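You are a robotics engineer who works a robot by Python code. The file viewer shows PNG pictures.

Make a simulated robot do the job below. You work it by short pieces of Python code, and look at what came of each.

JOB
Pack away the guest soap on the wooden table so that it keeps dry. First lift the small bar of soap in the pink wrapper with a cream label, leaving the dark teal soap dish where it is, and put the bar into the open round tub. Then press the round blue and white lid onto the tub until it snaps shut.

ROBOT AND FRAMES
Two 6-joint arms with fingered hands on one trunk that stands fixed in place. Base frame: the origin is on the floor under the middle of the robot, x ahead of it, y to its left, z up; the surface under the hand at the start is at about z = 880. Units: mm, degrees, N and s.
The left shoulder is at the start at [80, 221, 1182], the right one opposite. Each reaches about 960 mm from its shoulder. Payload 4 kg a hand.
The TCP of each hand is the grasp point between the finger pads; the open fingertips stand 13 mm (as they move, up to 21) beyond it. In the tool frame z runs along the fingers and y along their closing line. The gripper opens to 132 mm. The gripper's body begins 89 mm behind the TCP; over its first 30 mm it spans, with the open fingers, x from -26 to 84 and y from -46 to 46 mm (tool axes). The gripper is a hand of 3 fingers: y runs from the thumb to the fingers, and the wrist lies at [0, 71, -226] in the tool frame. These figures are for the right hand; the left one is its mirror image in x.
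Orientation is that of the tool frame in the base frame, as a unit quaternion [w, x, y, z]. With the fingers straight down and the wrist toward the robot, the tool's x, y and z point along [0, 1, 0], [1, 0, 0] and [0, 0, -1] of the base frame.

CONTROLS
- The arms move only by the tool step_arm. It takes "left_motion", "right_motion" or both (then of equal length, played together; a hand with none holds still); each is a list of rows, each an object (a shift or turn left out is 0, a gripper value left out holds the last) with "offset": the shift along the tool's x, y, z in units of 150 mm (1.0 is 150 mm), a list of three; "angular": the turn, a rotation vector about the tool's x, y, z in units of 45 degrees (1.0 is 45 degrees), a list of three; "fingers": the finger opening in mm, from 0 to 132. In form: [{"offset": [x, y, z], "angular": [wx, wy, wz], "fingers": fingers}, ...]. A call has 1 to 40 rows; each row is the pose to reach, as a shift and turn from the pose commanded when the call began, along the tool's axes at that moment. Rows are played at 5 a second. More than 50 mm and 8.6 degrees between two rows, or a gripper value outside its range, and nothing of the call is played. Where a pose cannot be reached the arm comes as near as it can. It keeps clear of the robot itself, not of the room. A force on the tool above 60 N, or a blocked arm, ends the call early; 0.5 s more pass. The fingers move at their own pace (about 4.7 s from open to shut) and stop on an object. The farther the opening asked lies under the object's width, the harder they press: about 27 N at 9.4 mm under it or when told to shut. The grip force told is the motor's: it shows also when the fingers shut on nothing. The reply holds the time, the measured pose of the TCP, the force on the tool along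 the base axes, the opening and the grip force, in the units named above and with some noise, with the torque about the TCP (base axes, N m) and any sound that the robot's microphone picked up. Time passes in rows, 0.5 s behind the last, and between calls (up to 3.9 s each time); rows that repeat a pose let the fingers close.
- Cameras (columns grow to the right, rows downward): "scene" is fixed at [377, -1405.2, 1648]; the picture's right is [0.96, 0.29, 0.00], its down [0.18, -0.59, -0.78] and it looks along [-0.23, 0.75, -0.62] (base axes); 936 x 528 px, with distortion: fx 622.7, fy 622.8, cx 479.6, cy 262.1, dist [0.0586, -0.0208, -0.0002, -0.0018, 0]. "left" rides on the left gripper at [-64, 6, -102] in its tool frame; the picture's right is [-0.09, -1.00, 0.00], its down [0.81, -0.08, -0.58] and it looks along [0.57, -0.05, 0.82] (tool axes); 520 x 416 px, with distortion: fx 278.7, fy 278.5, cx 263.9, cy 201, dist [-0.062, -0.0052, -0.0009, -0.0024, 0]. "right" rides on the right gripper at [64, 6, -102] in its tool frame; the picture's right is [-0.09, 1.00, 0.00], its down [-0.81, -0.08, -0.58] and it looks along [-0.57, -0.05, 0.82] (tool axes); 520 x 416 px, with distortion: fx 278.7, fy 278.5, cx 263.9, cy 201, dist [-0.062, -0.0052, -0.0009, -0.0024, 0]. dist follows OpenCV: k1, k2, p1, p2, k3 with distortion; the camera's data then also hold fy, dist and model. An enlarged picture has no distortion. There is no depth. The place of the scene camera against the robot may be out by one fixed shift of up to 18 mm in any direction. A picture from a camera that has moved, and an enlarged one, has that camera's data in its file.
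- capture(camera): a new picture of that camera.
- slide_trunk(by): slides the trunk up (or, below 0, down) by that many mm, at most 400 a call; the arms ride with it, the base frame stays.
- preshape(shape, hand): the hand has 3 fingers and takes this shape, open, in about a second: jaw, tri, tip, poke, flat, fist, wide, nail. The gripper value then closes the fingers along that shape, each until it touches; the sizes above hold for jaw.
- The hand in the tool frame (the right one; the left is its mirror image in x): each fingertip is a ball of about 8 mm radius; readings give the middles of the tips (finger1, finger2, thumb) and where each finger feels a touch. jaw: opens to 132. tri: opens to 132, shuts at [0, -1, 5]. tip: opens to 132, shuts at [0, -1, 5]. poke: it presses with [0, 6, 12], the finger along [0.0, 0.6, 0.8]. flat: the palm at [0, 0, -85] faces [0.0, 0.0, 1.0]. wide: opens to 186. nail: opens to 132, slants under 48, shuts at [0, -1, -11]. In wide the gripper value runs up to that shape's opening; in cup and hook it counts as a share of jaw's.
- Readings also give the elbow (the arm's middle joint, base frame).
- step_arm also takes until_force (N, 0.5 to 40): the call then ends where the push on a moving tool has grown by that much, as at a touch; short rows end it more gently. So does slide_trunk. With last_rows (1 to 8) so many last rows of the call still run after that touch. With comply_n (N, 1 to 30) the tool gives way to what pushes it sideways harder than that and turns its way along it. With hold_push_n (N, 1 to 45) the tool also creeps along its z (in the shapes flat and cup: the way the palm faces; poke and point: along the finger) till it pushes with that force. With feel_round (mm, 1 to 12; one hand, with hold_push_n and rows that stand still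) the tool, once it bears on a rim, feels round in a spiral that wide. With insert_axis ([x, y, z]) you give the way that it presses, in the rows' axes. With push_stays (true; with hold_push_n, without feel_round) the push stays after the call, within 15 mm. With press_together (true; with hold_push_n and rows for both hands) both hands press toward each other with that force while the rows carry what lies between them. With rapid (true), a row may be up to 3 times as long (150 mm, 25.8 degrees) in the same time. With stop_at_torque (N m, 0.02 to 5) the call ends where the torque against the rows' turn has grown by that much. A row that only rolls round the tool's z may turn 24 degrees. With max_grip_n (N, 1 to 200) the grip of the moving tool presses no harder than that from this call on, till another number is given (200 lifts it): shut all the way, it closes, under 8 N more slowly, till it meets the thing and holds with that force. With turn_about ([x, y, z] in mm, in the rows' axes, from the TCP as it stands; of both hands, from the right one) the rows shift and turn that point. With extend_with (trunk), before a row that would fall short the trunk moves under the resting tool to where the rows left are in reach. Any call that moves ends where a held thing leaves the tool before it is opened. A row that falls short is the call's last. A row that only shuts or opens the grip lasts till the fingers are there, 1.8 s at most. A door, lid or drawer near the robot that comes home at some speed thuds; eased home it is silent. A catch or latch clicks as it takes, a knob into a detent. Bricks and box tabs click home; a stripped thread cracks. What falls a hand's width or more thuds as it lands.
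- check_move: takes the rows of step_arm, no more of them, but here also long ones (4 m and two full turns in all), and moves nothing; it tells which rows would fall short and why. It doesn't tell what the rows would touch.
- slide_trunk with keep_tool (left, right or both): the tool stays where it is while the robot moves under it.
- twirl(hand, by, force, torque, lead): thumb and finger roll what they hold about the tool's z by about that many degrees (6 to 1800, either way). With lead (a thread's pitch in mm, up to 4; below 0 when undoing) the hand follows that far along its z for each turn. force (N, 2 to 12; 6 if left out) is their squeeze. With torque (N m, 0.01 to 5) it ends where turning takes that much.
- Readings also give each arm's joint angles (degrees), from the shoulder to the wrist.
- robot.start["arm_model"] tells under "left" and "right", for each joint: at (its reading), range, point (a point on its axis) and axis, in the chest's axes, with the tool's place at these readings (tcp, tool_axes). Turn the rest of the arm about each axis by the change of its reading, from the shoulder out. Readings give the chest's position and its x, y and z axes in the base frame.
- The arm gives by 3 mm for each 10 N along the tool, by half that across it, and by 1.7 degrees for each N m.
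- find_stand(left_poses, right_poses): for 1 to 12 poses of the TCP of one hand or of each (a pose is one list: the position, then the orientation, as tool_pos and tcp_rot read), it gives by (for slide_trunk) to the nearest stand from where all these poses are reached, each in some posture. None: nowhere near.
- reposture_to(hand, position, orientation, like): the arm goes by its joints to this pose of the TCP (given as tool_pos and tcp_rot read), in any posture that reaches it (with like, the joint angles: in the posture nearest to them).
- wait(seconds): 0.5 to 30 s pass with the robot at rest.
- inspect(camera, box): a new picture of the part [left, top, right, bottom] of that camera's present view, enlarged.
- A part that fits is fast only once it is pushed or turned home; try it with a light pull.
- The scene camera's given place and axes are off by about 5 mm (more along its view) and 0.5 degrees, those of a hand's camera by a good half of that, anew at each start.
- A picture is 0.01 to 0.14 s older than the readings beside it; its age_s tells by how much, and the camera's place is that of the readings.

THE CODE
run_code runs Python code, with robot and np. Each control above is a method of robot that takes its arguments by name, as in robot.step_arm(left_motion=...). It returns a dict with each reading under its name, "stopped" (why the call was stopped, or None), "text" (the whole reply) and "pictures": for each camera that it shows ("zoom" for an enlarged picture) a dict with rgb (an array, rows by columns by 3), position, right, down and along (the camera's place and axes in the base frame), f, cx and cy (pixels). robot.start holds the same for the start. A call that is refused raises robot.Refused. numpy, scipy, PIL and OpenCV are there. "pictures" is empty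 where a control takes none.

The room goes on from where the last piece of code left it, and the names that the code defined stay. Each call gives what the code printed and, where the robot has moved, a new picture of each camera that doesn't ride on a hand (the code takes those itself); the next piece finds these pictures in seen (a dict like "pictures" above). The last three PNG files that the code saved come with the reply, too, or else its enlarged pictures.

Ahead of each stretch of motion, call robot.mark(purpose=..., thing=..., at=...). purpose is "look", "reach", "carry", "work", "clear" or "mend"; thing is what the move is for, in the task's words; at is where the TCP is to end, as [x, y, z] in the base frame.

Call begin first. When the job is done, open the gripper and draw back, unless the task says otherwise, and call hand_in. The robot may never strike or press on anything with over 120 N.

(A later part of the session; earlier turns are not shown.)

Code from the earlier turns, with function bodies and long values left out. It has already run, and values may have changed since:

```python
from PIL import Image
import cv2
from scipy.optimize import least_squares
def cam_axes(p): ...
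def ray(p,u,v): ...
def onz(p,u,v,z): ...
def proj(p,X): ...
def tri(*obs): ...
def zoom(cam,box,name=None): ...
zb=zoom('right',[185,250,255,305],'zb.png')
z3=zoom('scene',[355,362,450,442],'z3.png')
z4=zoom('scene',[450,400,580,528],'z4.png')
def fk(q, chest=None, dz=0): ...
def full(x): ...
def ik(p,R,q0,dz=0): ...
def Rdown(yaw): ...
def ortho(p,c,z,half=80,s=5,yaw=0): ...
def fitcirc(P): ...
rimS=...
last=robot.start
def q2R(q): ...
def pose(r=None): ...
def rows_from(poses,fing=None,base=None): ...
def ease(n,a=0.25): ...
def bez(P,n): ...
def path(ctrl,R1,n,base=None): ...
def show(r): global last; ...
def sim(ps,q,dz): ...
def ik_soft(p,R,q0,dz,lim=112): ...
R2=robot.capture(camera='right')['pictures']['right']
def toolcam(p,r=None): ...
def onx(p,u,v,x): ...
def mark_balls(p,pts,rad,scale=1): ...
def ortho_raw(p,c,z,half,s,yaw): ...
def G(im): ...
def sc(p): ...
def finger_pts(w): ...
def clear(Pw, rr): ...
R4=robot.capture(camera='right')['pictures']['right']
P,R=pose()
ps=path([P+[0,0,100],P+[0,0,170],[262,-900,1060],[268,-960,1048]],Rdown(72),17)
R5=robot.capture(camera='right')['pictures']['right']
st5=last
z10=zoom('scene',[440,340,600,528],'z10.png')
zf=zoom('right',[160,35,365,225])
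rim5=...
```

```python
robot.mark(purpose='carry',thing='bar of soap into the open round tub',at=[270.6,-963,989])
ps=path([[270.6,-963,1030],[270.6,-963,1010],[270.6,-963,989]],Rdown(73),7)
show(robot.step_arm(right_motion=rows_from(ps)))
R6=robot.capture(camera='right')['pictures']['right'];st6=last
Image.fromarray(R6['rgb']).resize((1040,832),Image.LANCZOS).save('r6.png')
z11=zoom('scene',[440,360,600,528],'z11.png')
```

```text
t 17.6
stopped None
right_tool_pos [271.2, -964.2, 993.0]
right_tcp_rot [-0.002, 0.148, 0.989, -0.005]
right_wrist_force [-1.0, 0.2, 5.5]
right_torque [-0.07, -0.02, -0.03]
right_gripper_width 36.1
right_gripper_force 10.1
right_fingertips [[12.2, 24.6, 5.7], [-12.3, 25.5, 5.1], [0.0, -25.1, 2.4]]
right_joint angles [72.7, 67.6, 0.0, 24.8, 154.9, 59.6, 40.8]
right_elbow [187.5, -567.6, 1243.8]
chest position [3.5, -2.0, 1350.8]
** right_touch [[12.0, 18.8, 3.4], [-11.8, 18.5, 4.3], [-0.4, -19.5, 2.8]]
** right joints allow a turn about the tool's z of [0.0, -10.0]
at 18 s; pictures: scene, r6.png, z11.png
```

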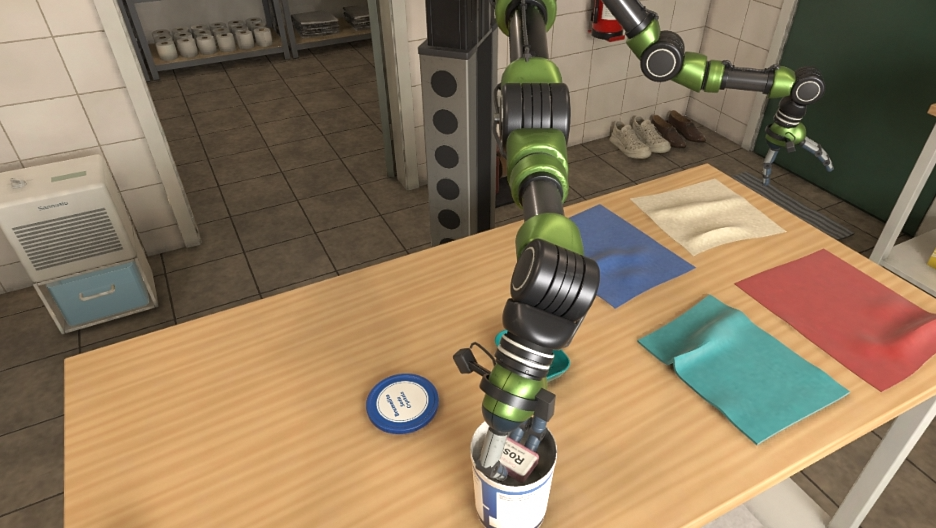

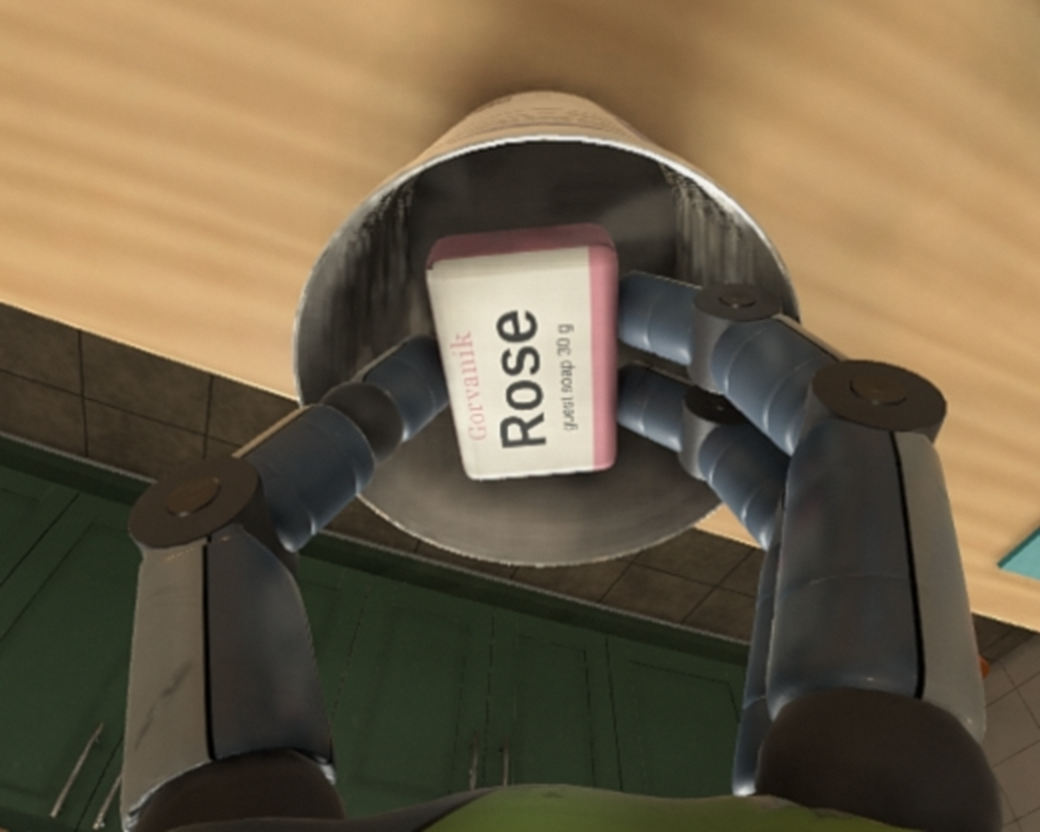

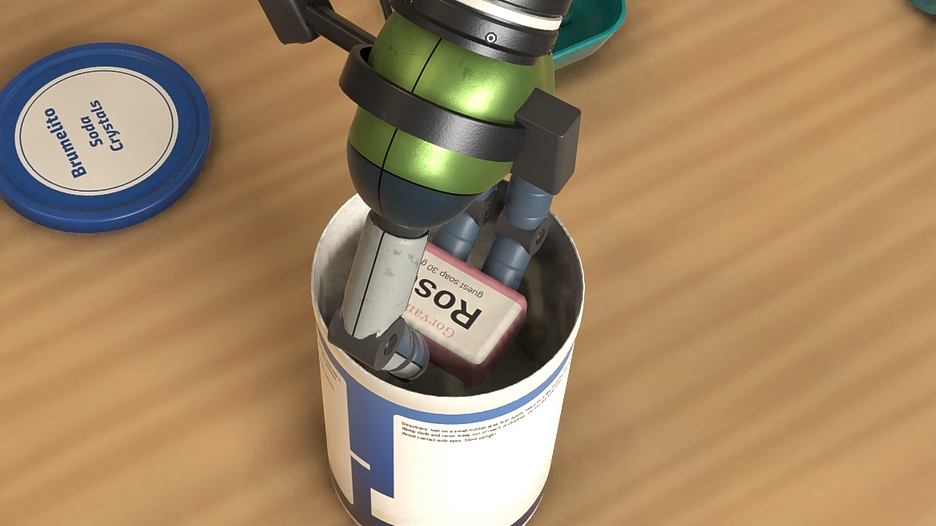

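```python
print(last['text'])
rim6=[(299,403),(293,345),(306,280),(345,218),(400,172),(470,144),(545,135),(620,145),(690,172),(750,220),(790,278),(800,315),(722,505),(660,545),(590,565),(530,567),(460,555),(400,527),(360,498)]
for z in (1003,1008,1013):
    print(z,fitcirc([onz(R6,u/2-.25,v/2-.25,z) for u,v in rim6]),fitcirc([onz(R5,u/2-.25,v/2-.25,z) for u,v in rim5]))
rim11=[(311,280),(322,236),(352,197),(556,216),(578,255),(585,290),(570,338),(530,375),(480,395),(440,398),(390,386),(325,328)]
for z in (1003,1008): print(z,fitcirc([onz(sc(z11),u,v,z) for u,v in rim11]),fitcirc([onz(sc(z4),u,v,z) for u,v in rimS]))
zoom('scene',[465,425,565,495],'a.png');zg=zoom('right',[100,140,260,280]);Image.fromarray(zg['rgb']).resize((1040,834),Image.BICUBIC).save('b.png')
for i in range(4):
    r=robot.capture(camera='right');print({k:r.get(k) for k in('right_tool_pos','right_wrist_force','right_torque','right_touch')})
```

```text
t: 17.6
left_tool_pos: [728.2, 220.6, 806.0]
left_tcp_rot: [0.173, 0.685, 0.686, 0.175]
left_wrist_force: [0.2, -0.1, 0.0]
left_torque: [0.03, 0.01, -0.02]
left_gripper_width: 132.0
left_gripper_force: 0.1
left_shape: jaw
left_fingertips: [[-11.5, 73.2, 4.5], [11.4, 74.8, 5.3], [-0.6, -74.7, 4.1]]
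left_joint angles: [0.1, 37.4, 0.0, 52.8, 0.0, -101.5, -0.1]
left_elbow: [338.3, 222.5, 1075.3]
right_tool_pos: [271.2, -964.2, 993.0]
right_tcp_rot: [-0.002, 0.148, 0.989, -0.005]
right_wrist_force: [-1.0, 0.2, 5.5]
right_torque: [-0.07, -0.02, -0.03]
right_gripper_width: 36.1
right_gripper_force: 10.1
right_shape: jaw
right_fingertips: [[12.2, 24.6, 5.7], [-12.3, 25.5, 5.1], [0.0, -25.1, 2.4]]
right_touch: [[12.0, 18.8, 3.4], [-11.8, 18.5, 4.3], [-0.4, -19.5, 2.8]]
right_joint angles: [72.7, 67.6, 0.0, 24.8, 154.9, 59.6, 40.8]
right_elbow: [187.5, -567.6, 1243.8]
right joints allow a turn about the tool's z of: [0.0, -10.0]
trunk travel left (down, up): [-604.0, 236.0]
chest position: [3.5, -2.0, 1350.8]
chest axes: [[1.0, 0.0, -0.0023], [0.0, 1.0, 0.0011], [0.0023, -0.0011, 1.0]]
1003 (array([ 273. , -960.9]), np.float64(50.43605083805863), np.float64(0.3094343821938477)) (array([ 272.5, -962.5]), np.float64(51.10341100213107), np.float64(0.2265296690348231))
1008 (array([ 269.6, -959.7]), np.float64(47.679982486269964), np.float64(0.29252539956029733)) (array([ 270.4, -961.5]), np.float64(49.38159796297242), np.float64(0.21889726778701604))
1013 (array([ 266.3, -958.4]), np.float64(44.92391413444729), np.float64(0.27561641692675887)) (array([ 268.3, -960.5]), np.float64(47.65978492382715), np.float64(0.21126486653922963))
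1003 (array([ 269.1, -959.5]), np.float64(52.11042210642312), np.float64(0.36757027312920704)) (array([ 268.4, -960.5]), np.float64(52.06987917780975), np.float64(0.27970837658678993))
1008 (array([ 269.8, -962.9]), np.float64(51.708757660473914), np.float64(0.3647370604216968)) (array([ 269.1, -963.9]), np.float64(51.66852723464309), np.float64(0.2775523988462936))
{'right_tool_pos': None, 'right_wrist_force': None, 'right_torque': None, 'right_touch': None}
{'right_tool_pos': None, 'right_wrist_force': None, 'right_torque': None, 'right_touch': None}
{'right_tool_pos': None, 'right_wrist_force': None, 'right_torque': None, 'right_touch': None}
{'right_tool_pos': None, 'right_wrist_force': None, 'right_torque': None, 'right_touch': None}
at 18 s; pictures: a.png, b.png
```

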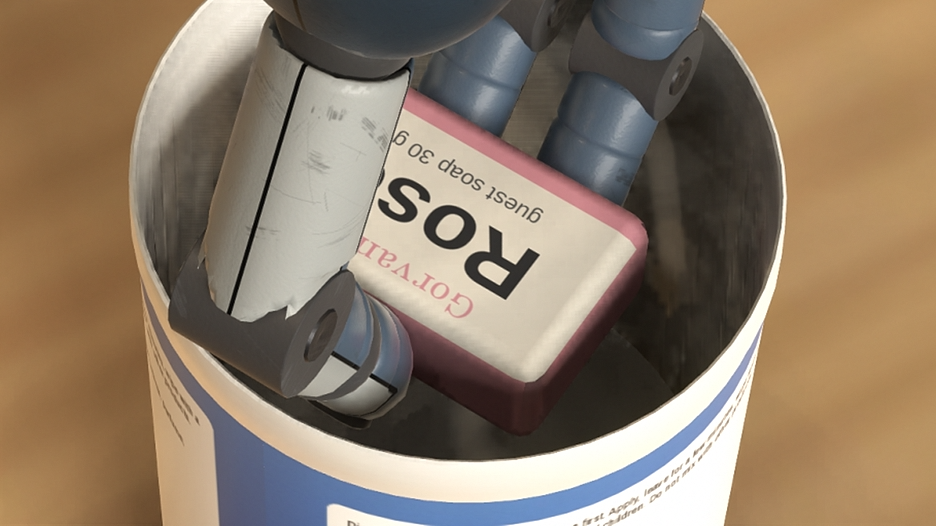

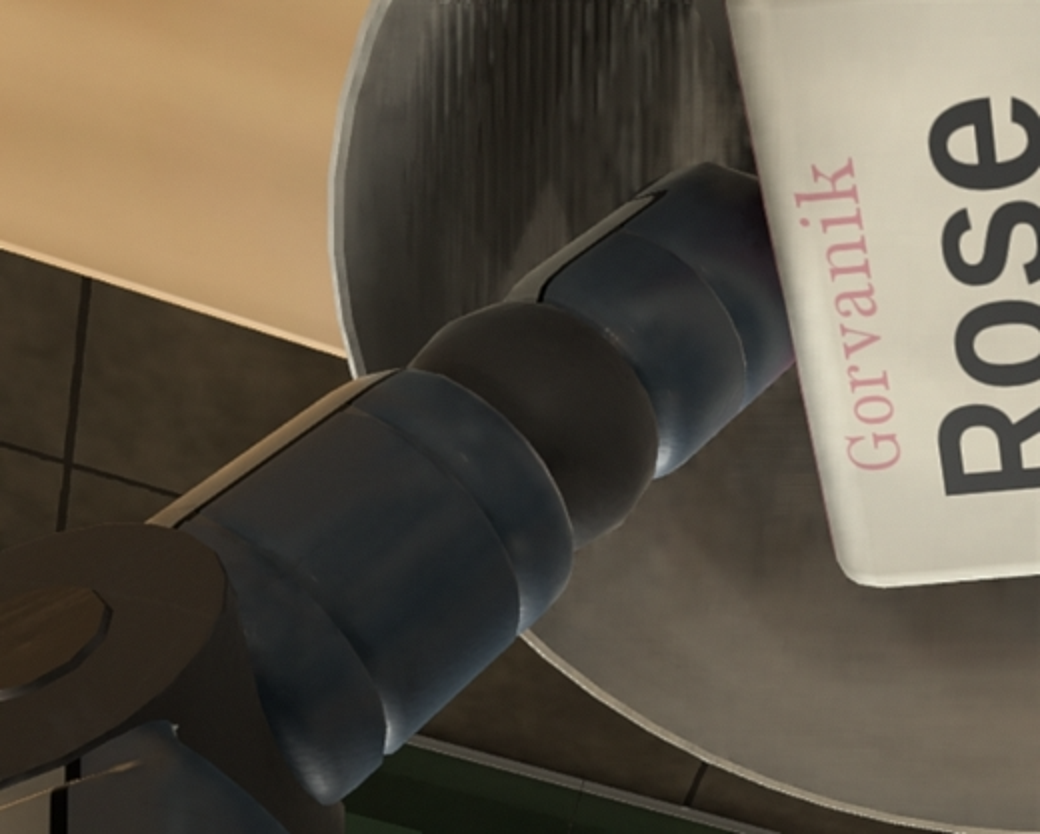

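```python
robot.mark(purpose='clear',thing='bar of soap in the open round tub',at=[271,-963,997])
show(robot.step_arm(right_motion=[dict(offset=[0,0,-5/150]),dict(offset=[0,0,-8/150],fingers=42)]))
print([l for l in last['text'].split('\n') if 'sound' in l or 'heard' in l])
R7=robot.capture(camera='right')['pictures']['right'];st7=last
Image.fromarray(R7['rgb']).resize((1040,832),Image.LANCZOS).save('r7.png')
z12=zoom('scene',[440,360,600,528],'z12.png')
```

```text
t 19.2
stopped None
right_tool_pos [271.1, -963.7, 998.3]
right_tcp_rot [-0.001, 0.148, 0.989, -0.003]
right_wrist_force [-0.5, -0.9, 0.3]
right_torque [0.0, 0.0, -0.03]
right_gripper_width 43.3
right_gripper_force 0.0
right_fingertips [[12.1, 28.0, 4.6], [-12.4, 28.2, 4.2], [0.1, -27.6, 2.4]]
right_joint angles [72.7, 66.5, 0.0, 28.1, 155.5, 61.7, 39.7]
right_elbow [187.7, -563.7, 1234.8]
chest position [4.5, -3.0, 1351.9]
** right_touch [[12.9, 50.7, -7.7], None, None]
** right joints allow a turn about the tool's z of [0.0, -10.0]
[]
at 19 s; pictures: scene, r7.png, z12.png
```

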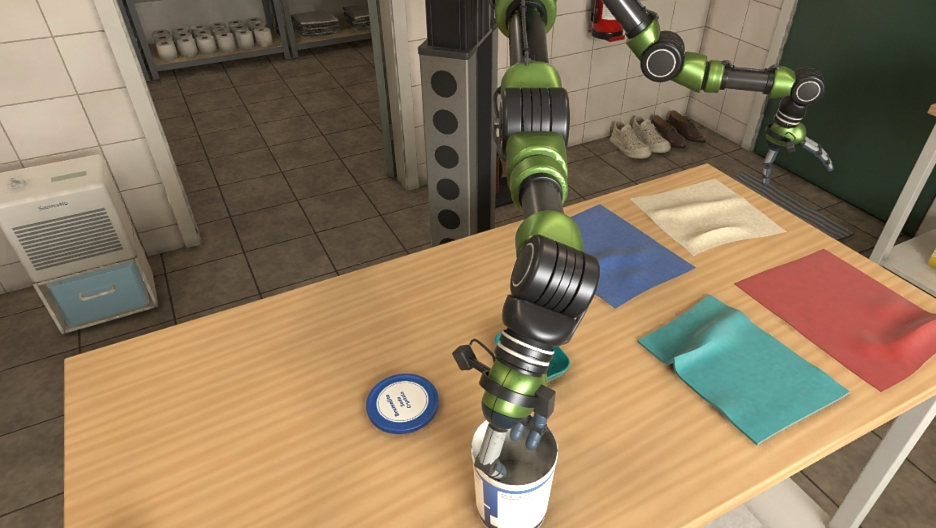

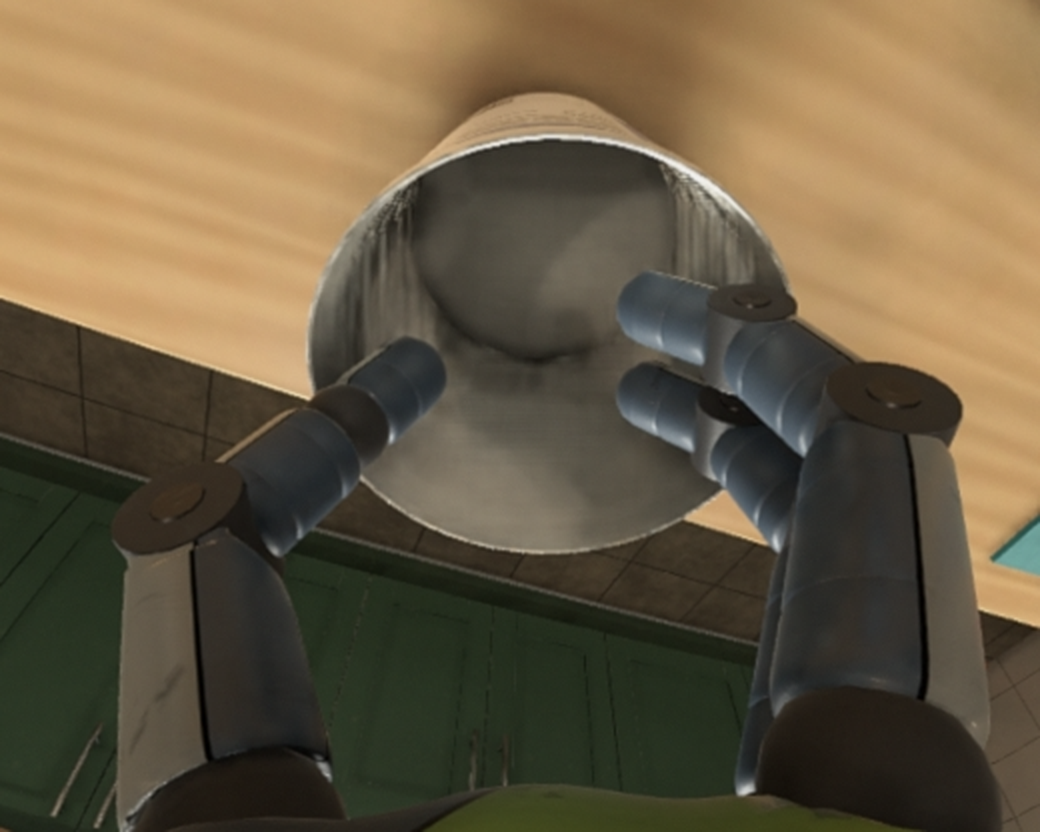

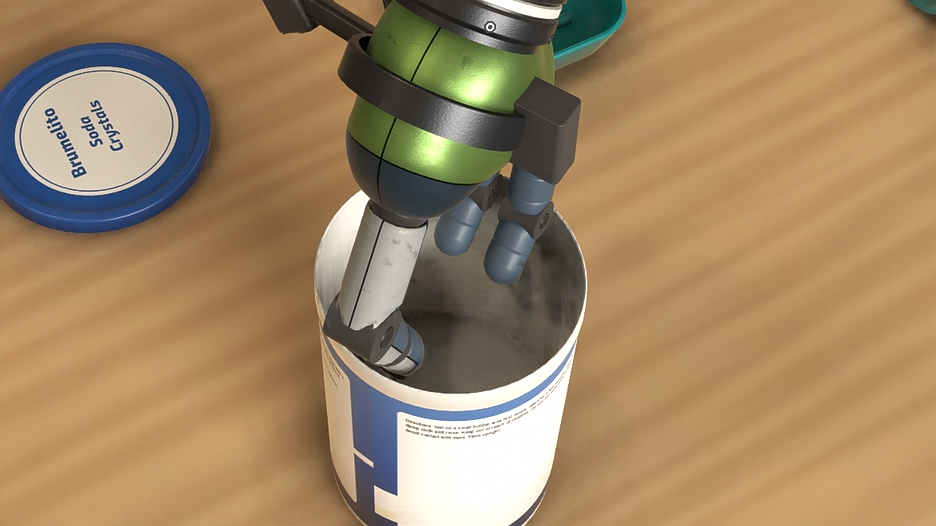

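```python
zh=zoom('right',[190,60,360,200])
im=zh['rgb'].astype('f4');im=np.clip((im-20)*1.8,0,255).astype('u1')
Image.fromarray(im).resize((1040,834),Image.BICUBIC).save('a.png')
zi=zoom('scene',[470,425,565,495],'b.png')
rim7=[(315,394),(307,340),(322,270),(362,210),(420,165),(480,143),(550,135),(620,146),(690,175),(750,225),(790,288),(722,492),(660,530),(590,550),(530,553),(460,539),(400,511),(362,479)]
for z in (1000,1003,1006): print(z,fitcirc([onz(R7,u/2-.25,v/2-.25,z) for u,v in rim7]))
fl=[(424,185),(412,235),(425,290),(470,340),(540,362),(600,347),(676,250),(668,185)]
for z in (880,890,900,910): print('floor',z,fitcirc([onz(R7,u/2-.25,v/2-.25,z) for u,v in fl]))
```

```text
1000 (array([ 275.2, -960.8]), np.float64(52.347994923789244), np.float64(0.38521769976443515))
1003 (array([ 273.2, -960.2]), np.float64(50.782252303932076), np.float64(0.37369573466678463))
1006 (array([ 271.3, -959.5]), np.float64(49.21650968408772), np.float64(0.3621737695691517))
floor 880 (array([ 284.7, -963.6]), np.float64(53.36028408275735), np.float64(0.44136835719513706))
floor 890 (array([ 281.3, -962.5]), np.float64(50.93811957605382), np.float64(0.42133347942867655))
floor 900 (array([ 277.9, -961.3]), np.float64(48.51595506934579), np.float64(0.401298601662209))
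floor 910 (array([ 274.5, -960.2]), np.float64(46.093790562637615), np.float64(0.38126372389573326))
at 19 s; pictures: a.png, b.png
```

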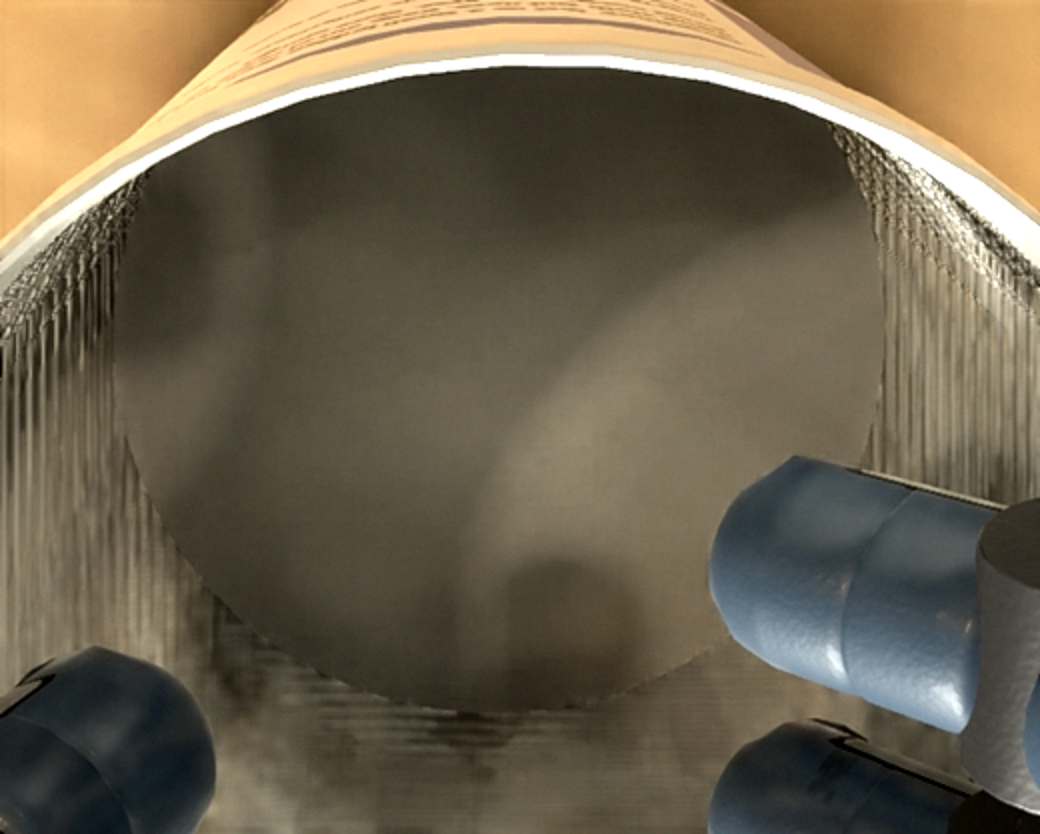

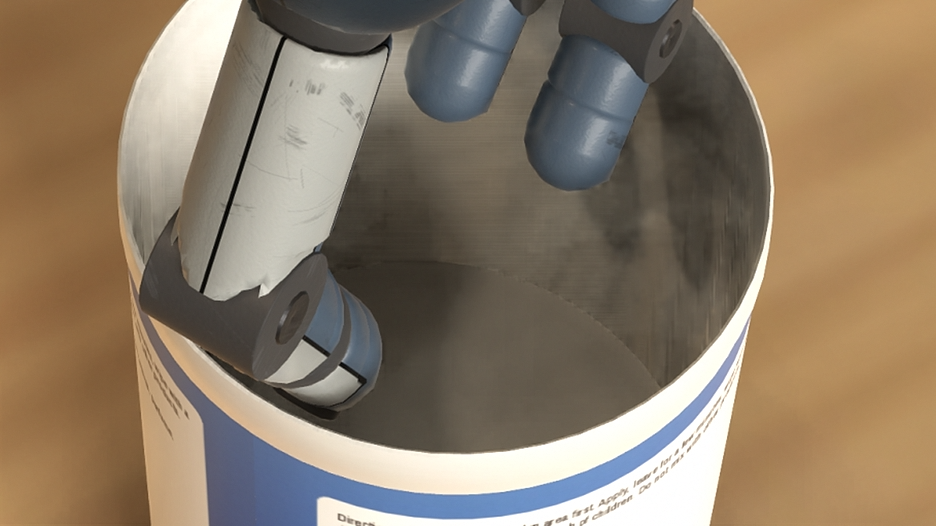

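```python
lid2=[(0,135),(50,165),(95,215),(125,270),(133,310),(118,352),(85,375),(50,381),(0,374)]
print(fitcirc([onz(R2,u/2,v/2,885) for u,v in lid2]))
P,R=pose()
ps=path([P+[0,-2,60],P+[0,0,80],[70,-849,1075],[70,-849,1010],[70,-849,950]],Rdown(56),18)
sim(ps,last['right_joint angles'],170)
fing=np.r_[[42,42,42],np.linspace(48,128,15)]
rows=rows_from(ps,fing)
c=robot.check_move(right_motion=rows);print(c['text'])
if c['text'].startswith('every row'):
    robot.mark(purpose='reach',thing='round blue and white lid',at=[70,-849,950])
    show(robot.step_arm(right_motion=rows))
    R8=robot.capture(camera='right')['pictures']['right'];st8=last
    Image.fromarray(R8['rgb']).resize((1040,832),Image.LANCZOS).save('r8.png')
    z13=zoom('scene',[330,300,480,450],'z13.png')
    z14=zoom('scene',[450,400,580,528],'z14.png')
```

```text
(array([  71.5, -847.7]), np.float64(57.268518675448426), np.float64(0.7859698250378366))
[ 271.1 -963.8 1002.8] [ 72.5  68.9   0.   23.3 154.7  59.9  41.2] 0.0 elb [ 189.4 -567.8 1252.7]
[ 270.9 -964.  1012.5] [ 72.5  68.8   0.   25.1 154.8  61.6  40.9] 0.0 elb [ 189.4 -567.7 1252.2]
[ 268.7 -963.  1027.1] [ 72.5  68.1   0.   28.9 155.1  64.8  40.1] 0.0 elb [ 188.5 -566.7 1247.9]
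[ 259.1 -957.7 1043.6] [ 73.1  65.5   0.   37.  155.8  70.   38.1] 0.0 elb [ 183.8 -562.8 1231.5]
[ 241.2 -947.4 1054. ] [ 74.2  61.8   0.   46.4 156.5  75.2  35.8] 0.0 elb [ 174.9 -556.4 1208.5]
[ 221.4 -936.  1058.5] [ 75.4  58.4   0.   54.  157.   79.1  34. ] 0.0 elb [ 165.2 -549.6 1188.2]
[ 201.2 -924.3 1059.6] [ 76.8  55.4   0.   60.4 157.3  82.1  32.6] 0.0 elb [ 155.3 -542.6 1170.5]
[ 181.  -912.7 1058.4] [ 78.2  52.6   0.   65.8 157.5  84.5  31.4] 0.0 elb [ 145.4 -535.3 1154.6]
[ 161.  -901.1 1055.1] [ 79.7  50.    0.   70.4 157.8  86.3  30.4] 0.0 elb [ 135.6 -527.7 1140.1]
[ 141.2 -889.8 1049.8] [ 81.2  47.4   0.   74.5 158.   87.6  29.5] 0.0 elb [ 125.9 -519.5 1126.5]
[ 122.1 -878.9 1042.1] [ 82.8  44.9   0.   77.9 158.2  88.4  28.9] 0.0 elb [ 116.7 -510.6 1113.7]
[ 104.1 -868.5 1031.4] [ 84.3  42.5   0.   80.7 158.4  88.6  28.6] 0.0 elb [ 108.  -501.  1101.3]
[  88.4 -859.5 1016.8] [ 85.6  40.1   0.   82.6 158.5  88.1  28.6] 0.0 elb [ 100.6 -490.7 1089.6]
[  76.8 -852.9  997.8] [ 86.6  37.8   0.   83.3 158.4  86.7  29.4] 0.0 elb [  95.3 -480.5 1079.2]
[  71.5 -849.9  978.8] [ 87.   36.2   0.   82.7 158.   85.   30.7] 0.0 elb [  93.  -473.  1072.1]
[  70.2 -849.1  964.1] [ 87.1  35.3   0.   81.7 157.5  83.4  32. ] 0.0 elb [  92.5 -468.5 1068.1]
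[  70.  -849.   954.4] [ 87.   34.8   0.   80.9 157.2  82.4  32.9] 0.0 elb [  92.5 -466.  1066. ]
[  70. -849.  950.] [ 87.   34.6   0.   80.5 157.   81.9  33.4] 0.0 elb [  92.6 -465.  1065.1]
every row is in reach
right fingertips at the last pose, as now bent (base frame): [[75.0, -818.0, 945.0], [95.0, -832.0, 945.0], [54.0, -871.0, 946.0]]
t 24.3
stopped None
right_tool_pos [69.7, -848.6, 948.9]
right_tcp_rot [0.0, 0.291, 0.957, 0.003]
right_wrist_force [0.4, 1.3, -0.1]
right_torque [0.03, 0.0, 0.02]
right_gripper_width 128.8
right_gripper_force 0.1
right_fingertips [[12.8, 72.0, 5.4], [-12.1, 72.4, 6.2], [-0.5, -73.6, 3.8]]
right_joint angles [87.3, 34.5, 0.0, 81.0, 157.5, 82.2, 32.7]
right_elbow [94.7, -464.9, 1061.4]
chest position [2.6, -1.9, 1349.8]
** right joints allow a turn about the tool's z of [70.0, -10.0]
at 24 s; pictures: scene, r8.png, z13.png, z14.png
```

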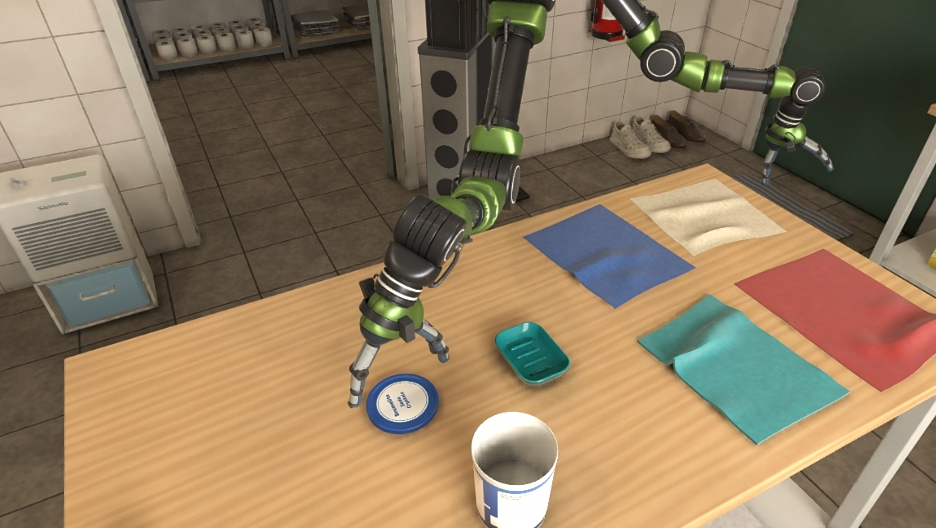

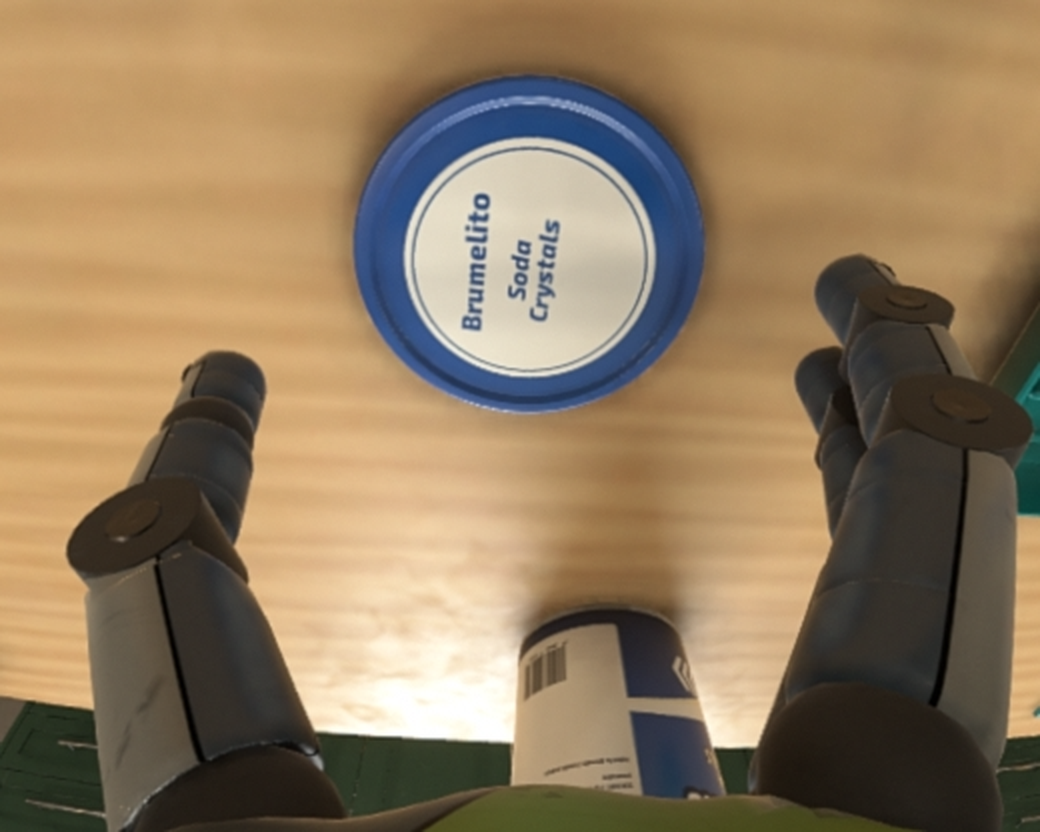

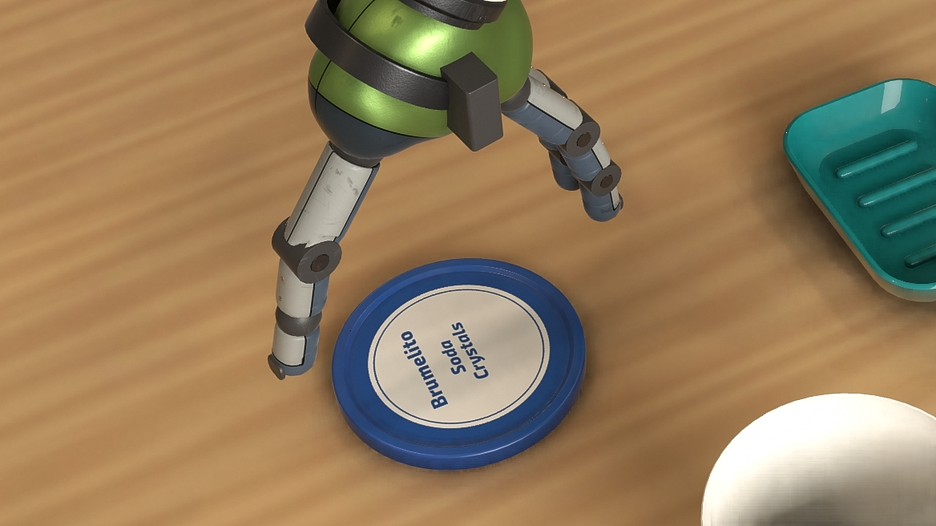

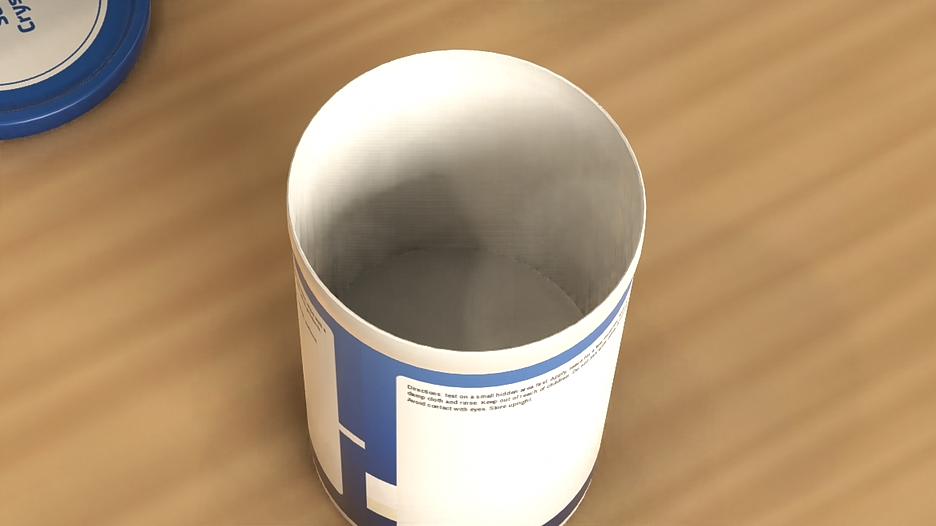

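```python
from scipy.ndimage import map_coordinates,gaussian_filter1d
def edge_circle(p,c,r,z,chan,sign,w=4,angs=None,it=2):
    angs=np.radians(np.arange(0,360,4) if angs is None else angs);I=chan(p['rgb'].astype(float));c=np.array(c[:2],float)
    for _ in range(it):
        pts=[];rr=np.arange(r-w,r+w,0.1)
        for a in angs:
            X=np.c_[c[0]+rr*np.cos(a),c[1]+rr*np.sin(a),np.full(len(rr),z)];uv=proj(p,X)
            if uv.min()<1 or uv[:,0].max()>I.shape[1]-2 or uv[:,1].max()>I.shape[0]-2: continue
            g=gaussian_filter1d(map_coordinates(I,[uv[:,1],uv[:,0]],order=1),3,order=1,mode='nearest')*sign
            pts.append(X[np.argmax(g)])
        pts=np.array(pts)
        s=least_squares(lambda x:np.linalg.norm(pts[:,:2]-x[:2],axis=1)-x[2],[*c,r],loss='cauchy',f_scale=0.3);c,r=s.x[:2],s.x[2];w=max(1.5,w/2)
    ok=abs(s.fun)<0.8
    return c,round(r,2),round(float(np.std(s.fun[ok])),2),int(ok.sum()),proj(p,pts[ok])
red=lambda I:I[...,0]
blu=lambda I:(I[...,2]-I[...,0])/(I.sum(-1)+30)
zj=zoom('right',[160,25,370,220])
lab={}
for n,p in(('zj',zj),('z3',sc(z3)),('zb',zb)):
    e=edge_circle(p,[69,-848],39,887,red,-1,w=6,it=3);lab[n]=(p,e[4])
    e2=edge_circle(p,e[0],55,887,blu,-1,w=4);print(n,'outer',e2[:4])
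    for z in(882,886,890): print('  ',z,fitcirc([onz(p,u,v,z) for u,v in e[4]]))
# lid height from the near edge in scene zoom
c=edge_circle(sc(z3),[69,-848],39,886,red,-1,w=6,it=3)[0]
im=z3['rgb'].copy();t=np.linspace(0,2*np.pi,90)
for z,r,col in((888,54.5,(255,255,0)),(878,55,(255,0,0))):
    for u,v in proj(sc(z3),np.c_[c[0]+r*np.cos(t),c[1]+r*np.sin(t),np.full(90,z)]): cv2.circle(im,(int(round(u)),int(round(v))),1,col,-1)
Image.fromarray(im).save('a.png')
```

```text
zj outer (array([  71.5, -849.3]), np.float64(53.93), 0.1, 90)
   882 (array([  73. , -850.3]), np.float64(39.80180541438873), np.float64(0.041914296357105765))
   886 (array([  71.7, -849.4]), np.float64(38.86086438805528), np.float64(0.040923414646534755))
   890 (array([  70.4, -848.4]), np.float64(37.91992336170989), np.float64(0.03993253293596979))
z3 outer (array([  67.8, -848.5]), np.float64(55.25), 0.05, 78)
   882 (array([  65.8, -844.8]), np.float64(39.7390183981216), np.float64(0.09100471027805912))
   886 (array([  67.4, -847.7]), np.float64(39.53249639052063), np.float64(0.09053176262546402))
   890 (array([  68.9, -850.6]), np.float64(39.32597438290743), np.float64(0.09005881497287528))
zb outer (array([  67.7, -846.1]), np.float64(54.43), 0.24, 73)
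   882 (array([  66.1, -851.6]), np.float64(39.462527879800014), np.float64(0.060946145408666594))
   886 (array([  67.6, -846.8]), np.float64(39.128665545785246), np.float64(0.06043052658118068))
   890 (array([  69.1, -842. ]), np.float64(38.79480321179085), np.float64(0.05991490775369519))
at 24 s; pictures: a.png
```

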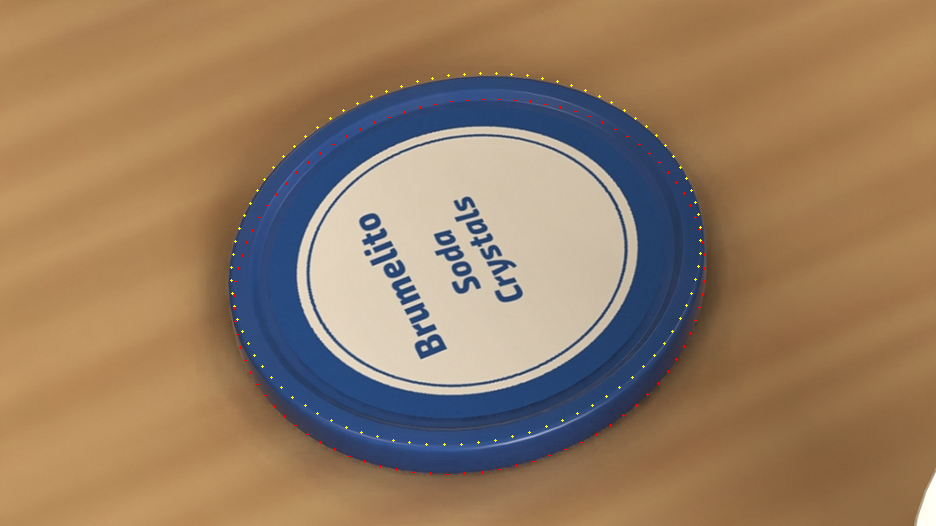

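```python
P,R=pose()
tips=np.array([[12,72.2,5.3],[-12,72.2,5.3],[0,-73.2,4]])
zk=zoom('scene',[335,335,465,420])
Image.fromarray(mark_balls(sc(zk),P+tips@R.T,[8,8,9],1.5)).save('a.png')
Image.fromarray(mark_balls(toolcam(R8),tips,[8,8,9],2.5)).save('b.png')
T5=toolcam(R5,st5)
print([onz(T5,u/2,v/2,-5) for u,v in[(426,264),(616,247),(613,470),(465,480)]])
```

```text
[array([ 29.4, -15.2,  -5. ]), array([29.4, 19.4, -5. ]), array([-24.3,  18.5,  -5. ]), array([-24.2, -16.5,  -5. ])]
at 24 s; pictures: a.png, b.png
```

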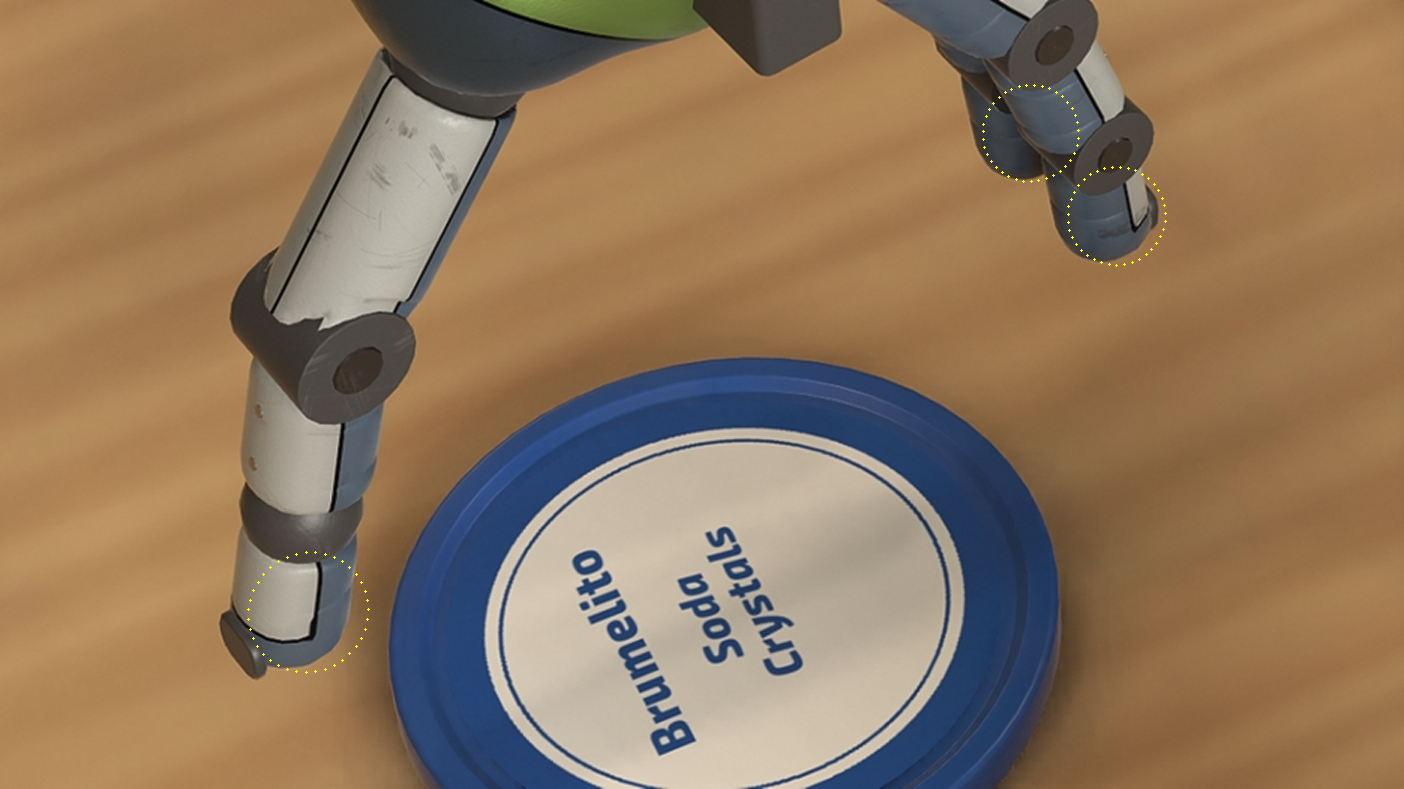

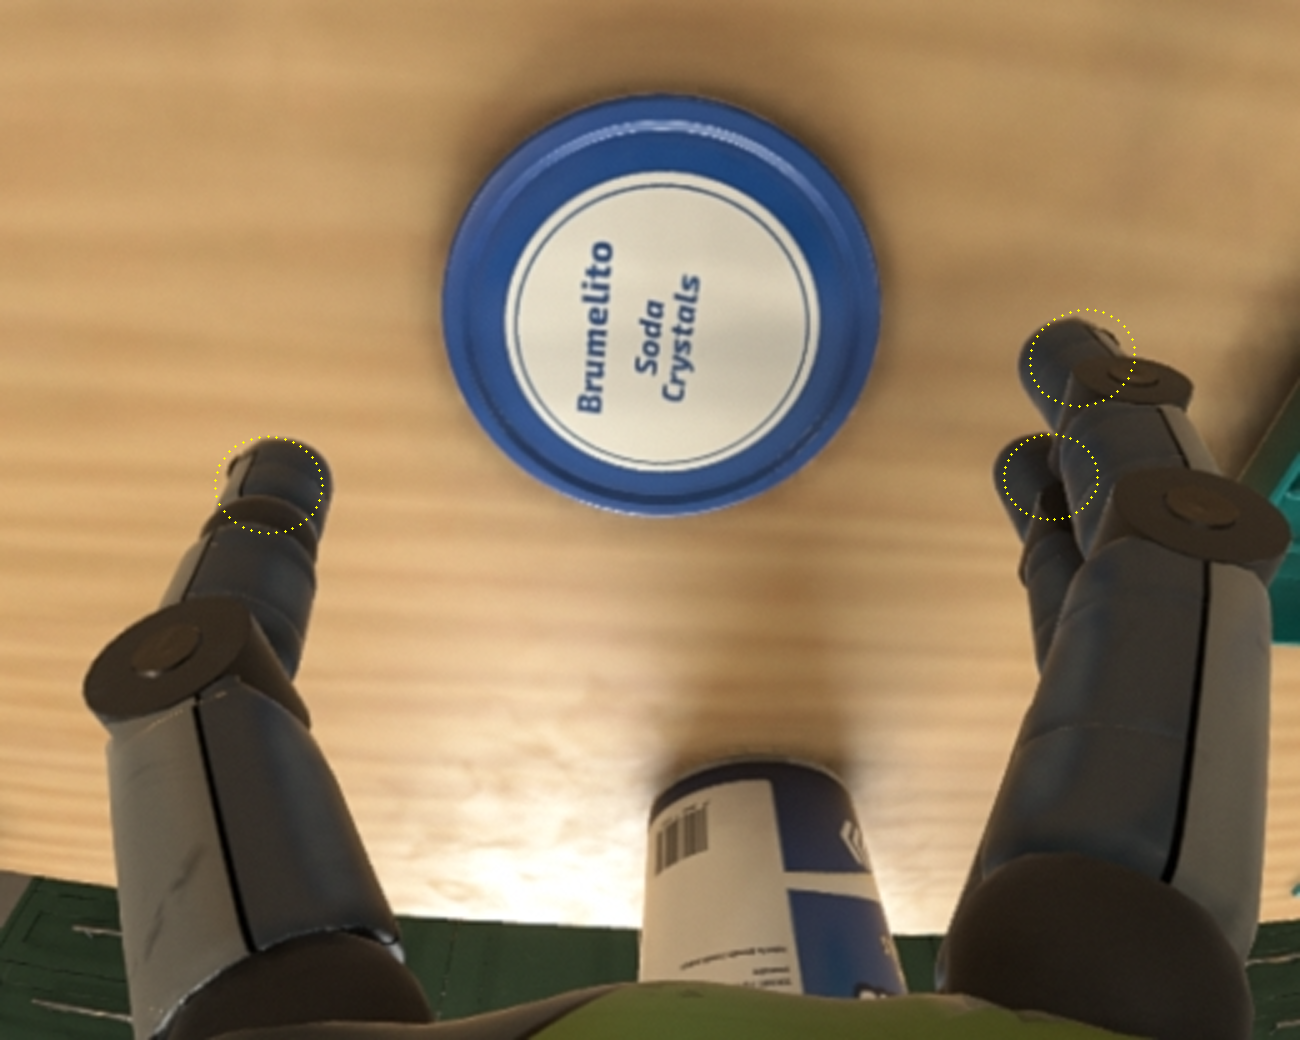

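```python
robot.mark(purpose='reach',thing='round blue and white lid',at=[70.3,-848.3,892])
zs=[940,925,910,902,898,896,894.5,893,891.5,890,888.5,887,885.5]
ps=[([70.3,-848.3,z],Rdown(56)) for z in zs]
show(robot.step_arm(right_motion=rows_from(ps,120),until_force=2.5))
R9=robot.capture(camera='right')['pictures']['right'];st9=last
Image.fromarray(R9['rgb']).resize((1040,832),Image.LANCZOS).save('r9.png')
z15=zoom('scene',[340,355,470,445],'z15.png')
e=edge_circle(R9,[70,-848],39,887,red,-1,w=6,it=3)
for z in(882,886,890): print('  ',z,fitcirc([onz(R9,u,v,z) for u,v in e[4]]))
```

```text
t 28.1
stopped stopped in row 11 (right hand): the force on the tool changed by as much as was asked; the commanded pose now lies on the row's line, as far along as the tool got
right_tool_pos [70.8, -849.7, 893.1]
right_tcp_rot [0.002, 0.295, 0.956, -0.001]
right_wrist_force [-0.4, -0.3, 1.0]
right_torque [0.02, 0.01, 0.02]
right_gripper_width 120.9
right_gripper_force 0.1
right_fingertips [[12.3, 68.0, 5.1], [-11.1, 67.6, 4.8], [0.1, -69.0, 3.9]]
right_joint angles [87.3, 31.9, 0.0, 75.8, 156.7, 74.9, 36.4]
right_elbow [87.8, -450.6, 1051.4]
chest position [2.6, -1.7, 1349.8]
** right_touch [None, None, [0.3, -69.1, 13.2]]
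** right joints allow a turn about the tool's z of [110.0, -10.0]
** stopped in row 11 (right hand) the force on the tool changed by as much as was asked; the commanded pose now lies on the row's line, as far along as the tool got
   882 (array([  71.3, -850.6]), np.float64(40.08639676220449), np.float64(0.05916433318656417))
   886 (array([  69.5, -849. ]), np.float64(38.667409266203094), np.float64(0.05707002050739822))
   890 (array([  67.6, -847.5]), np.float64(37.24842177019409), np.float64(0.05497570782822387))
at 28 s; pictures: scene, r9.png, z15.png
```

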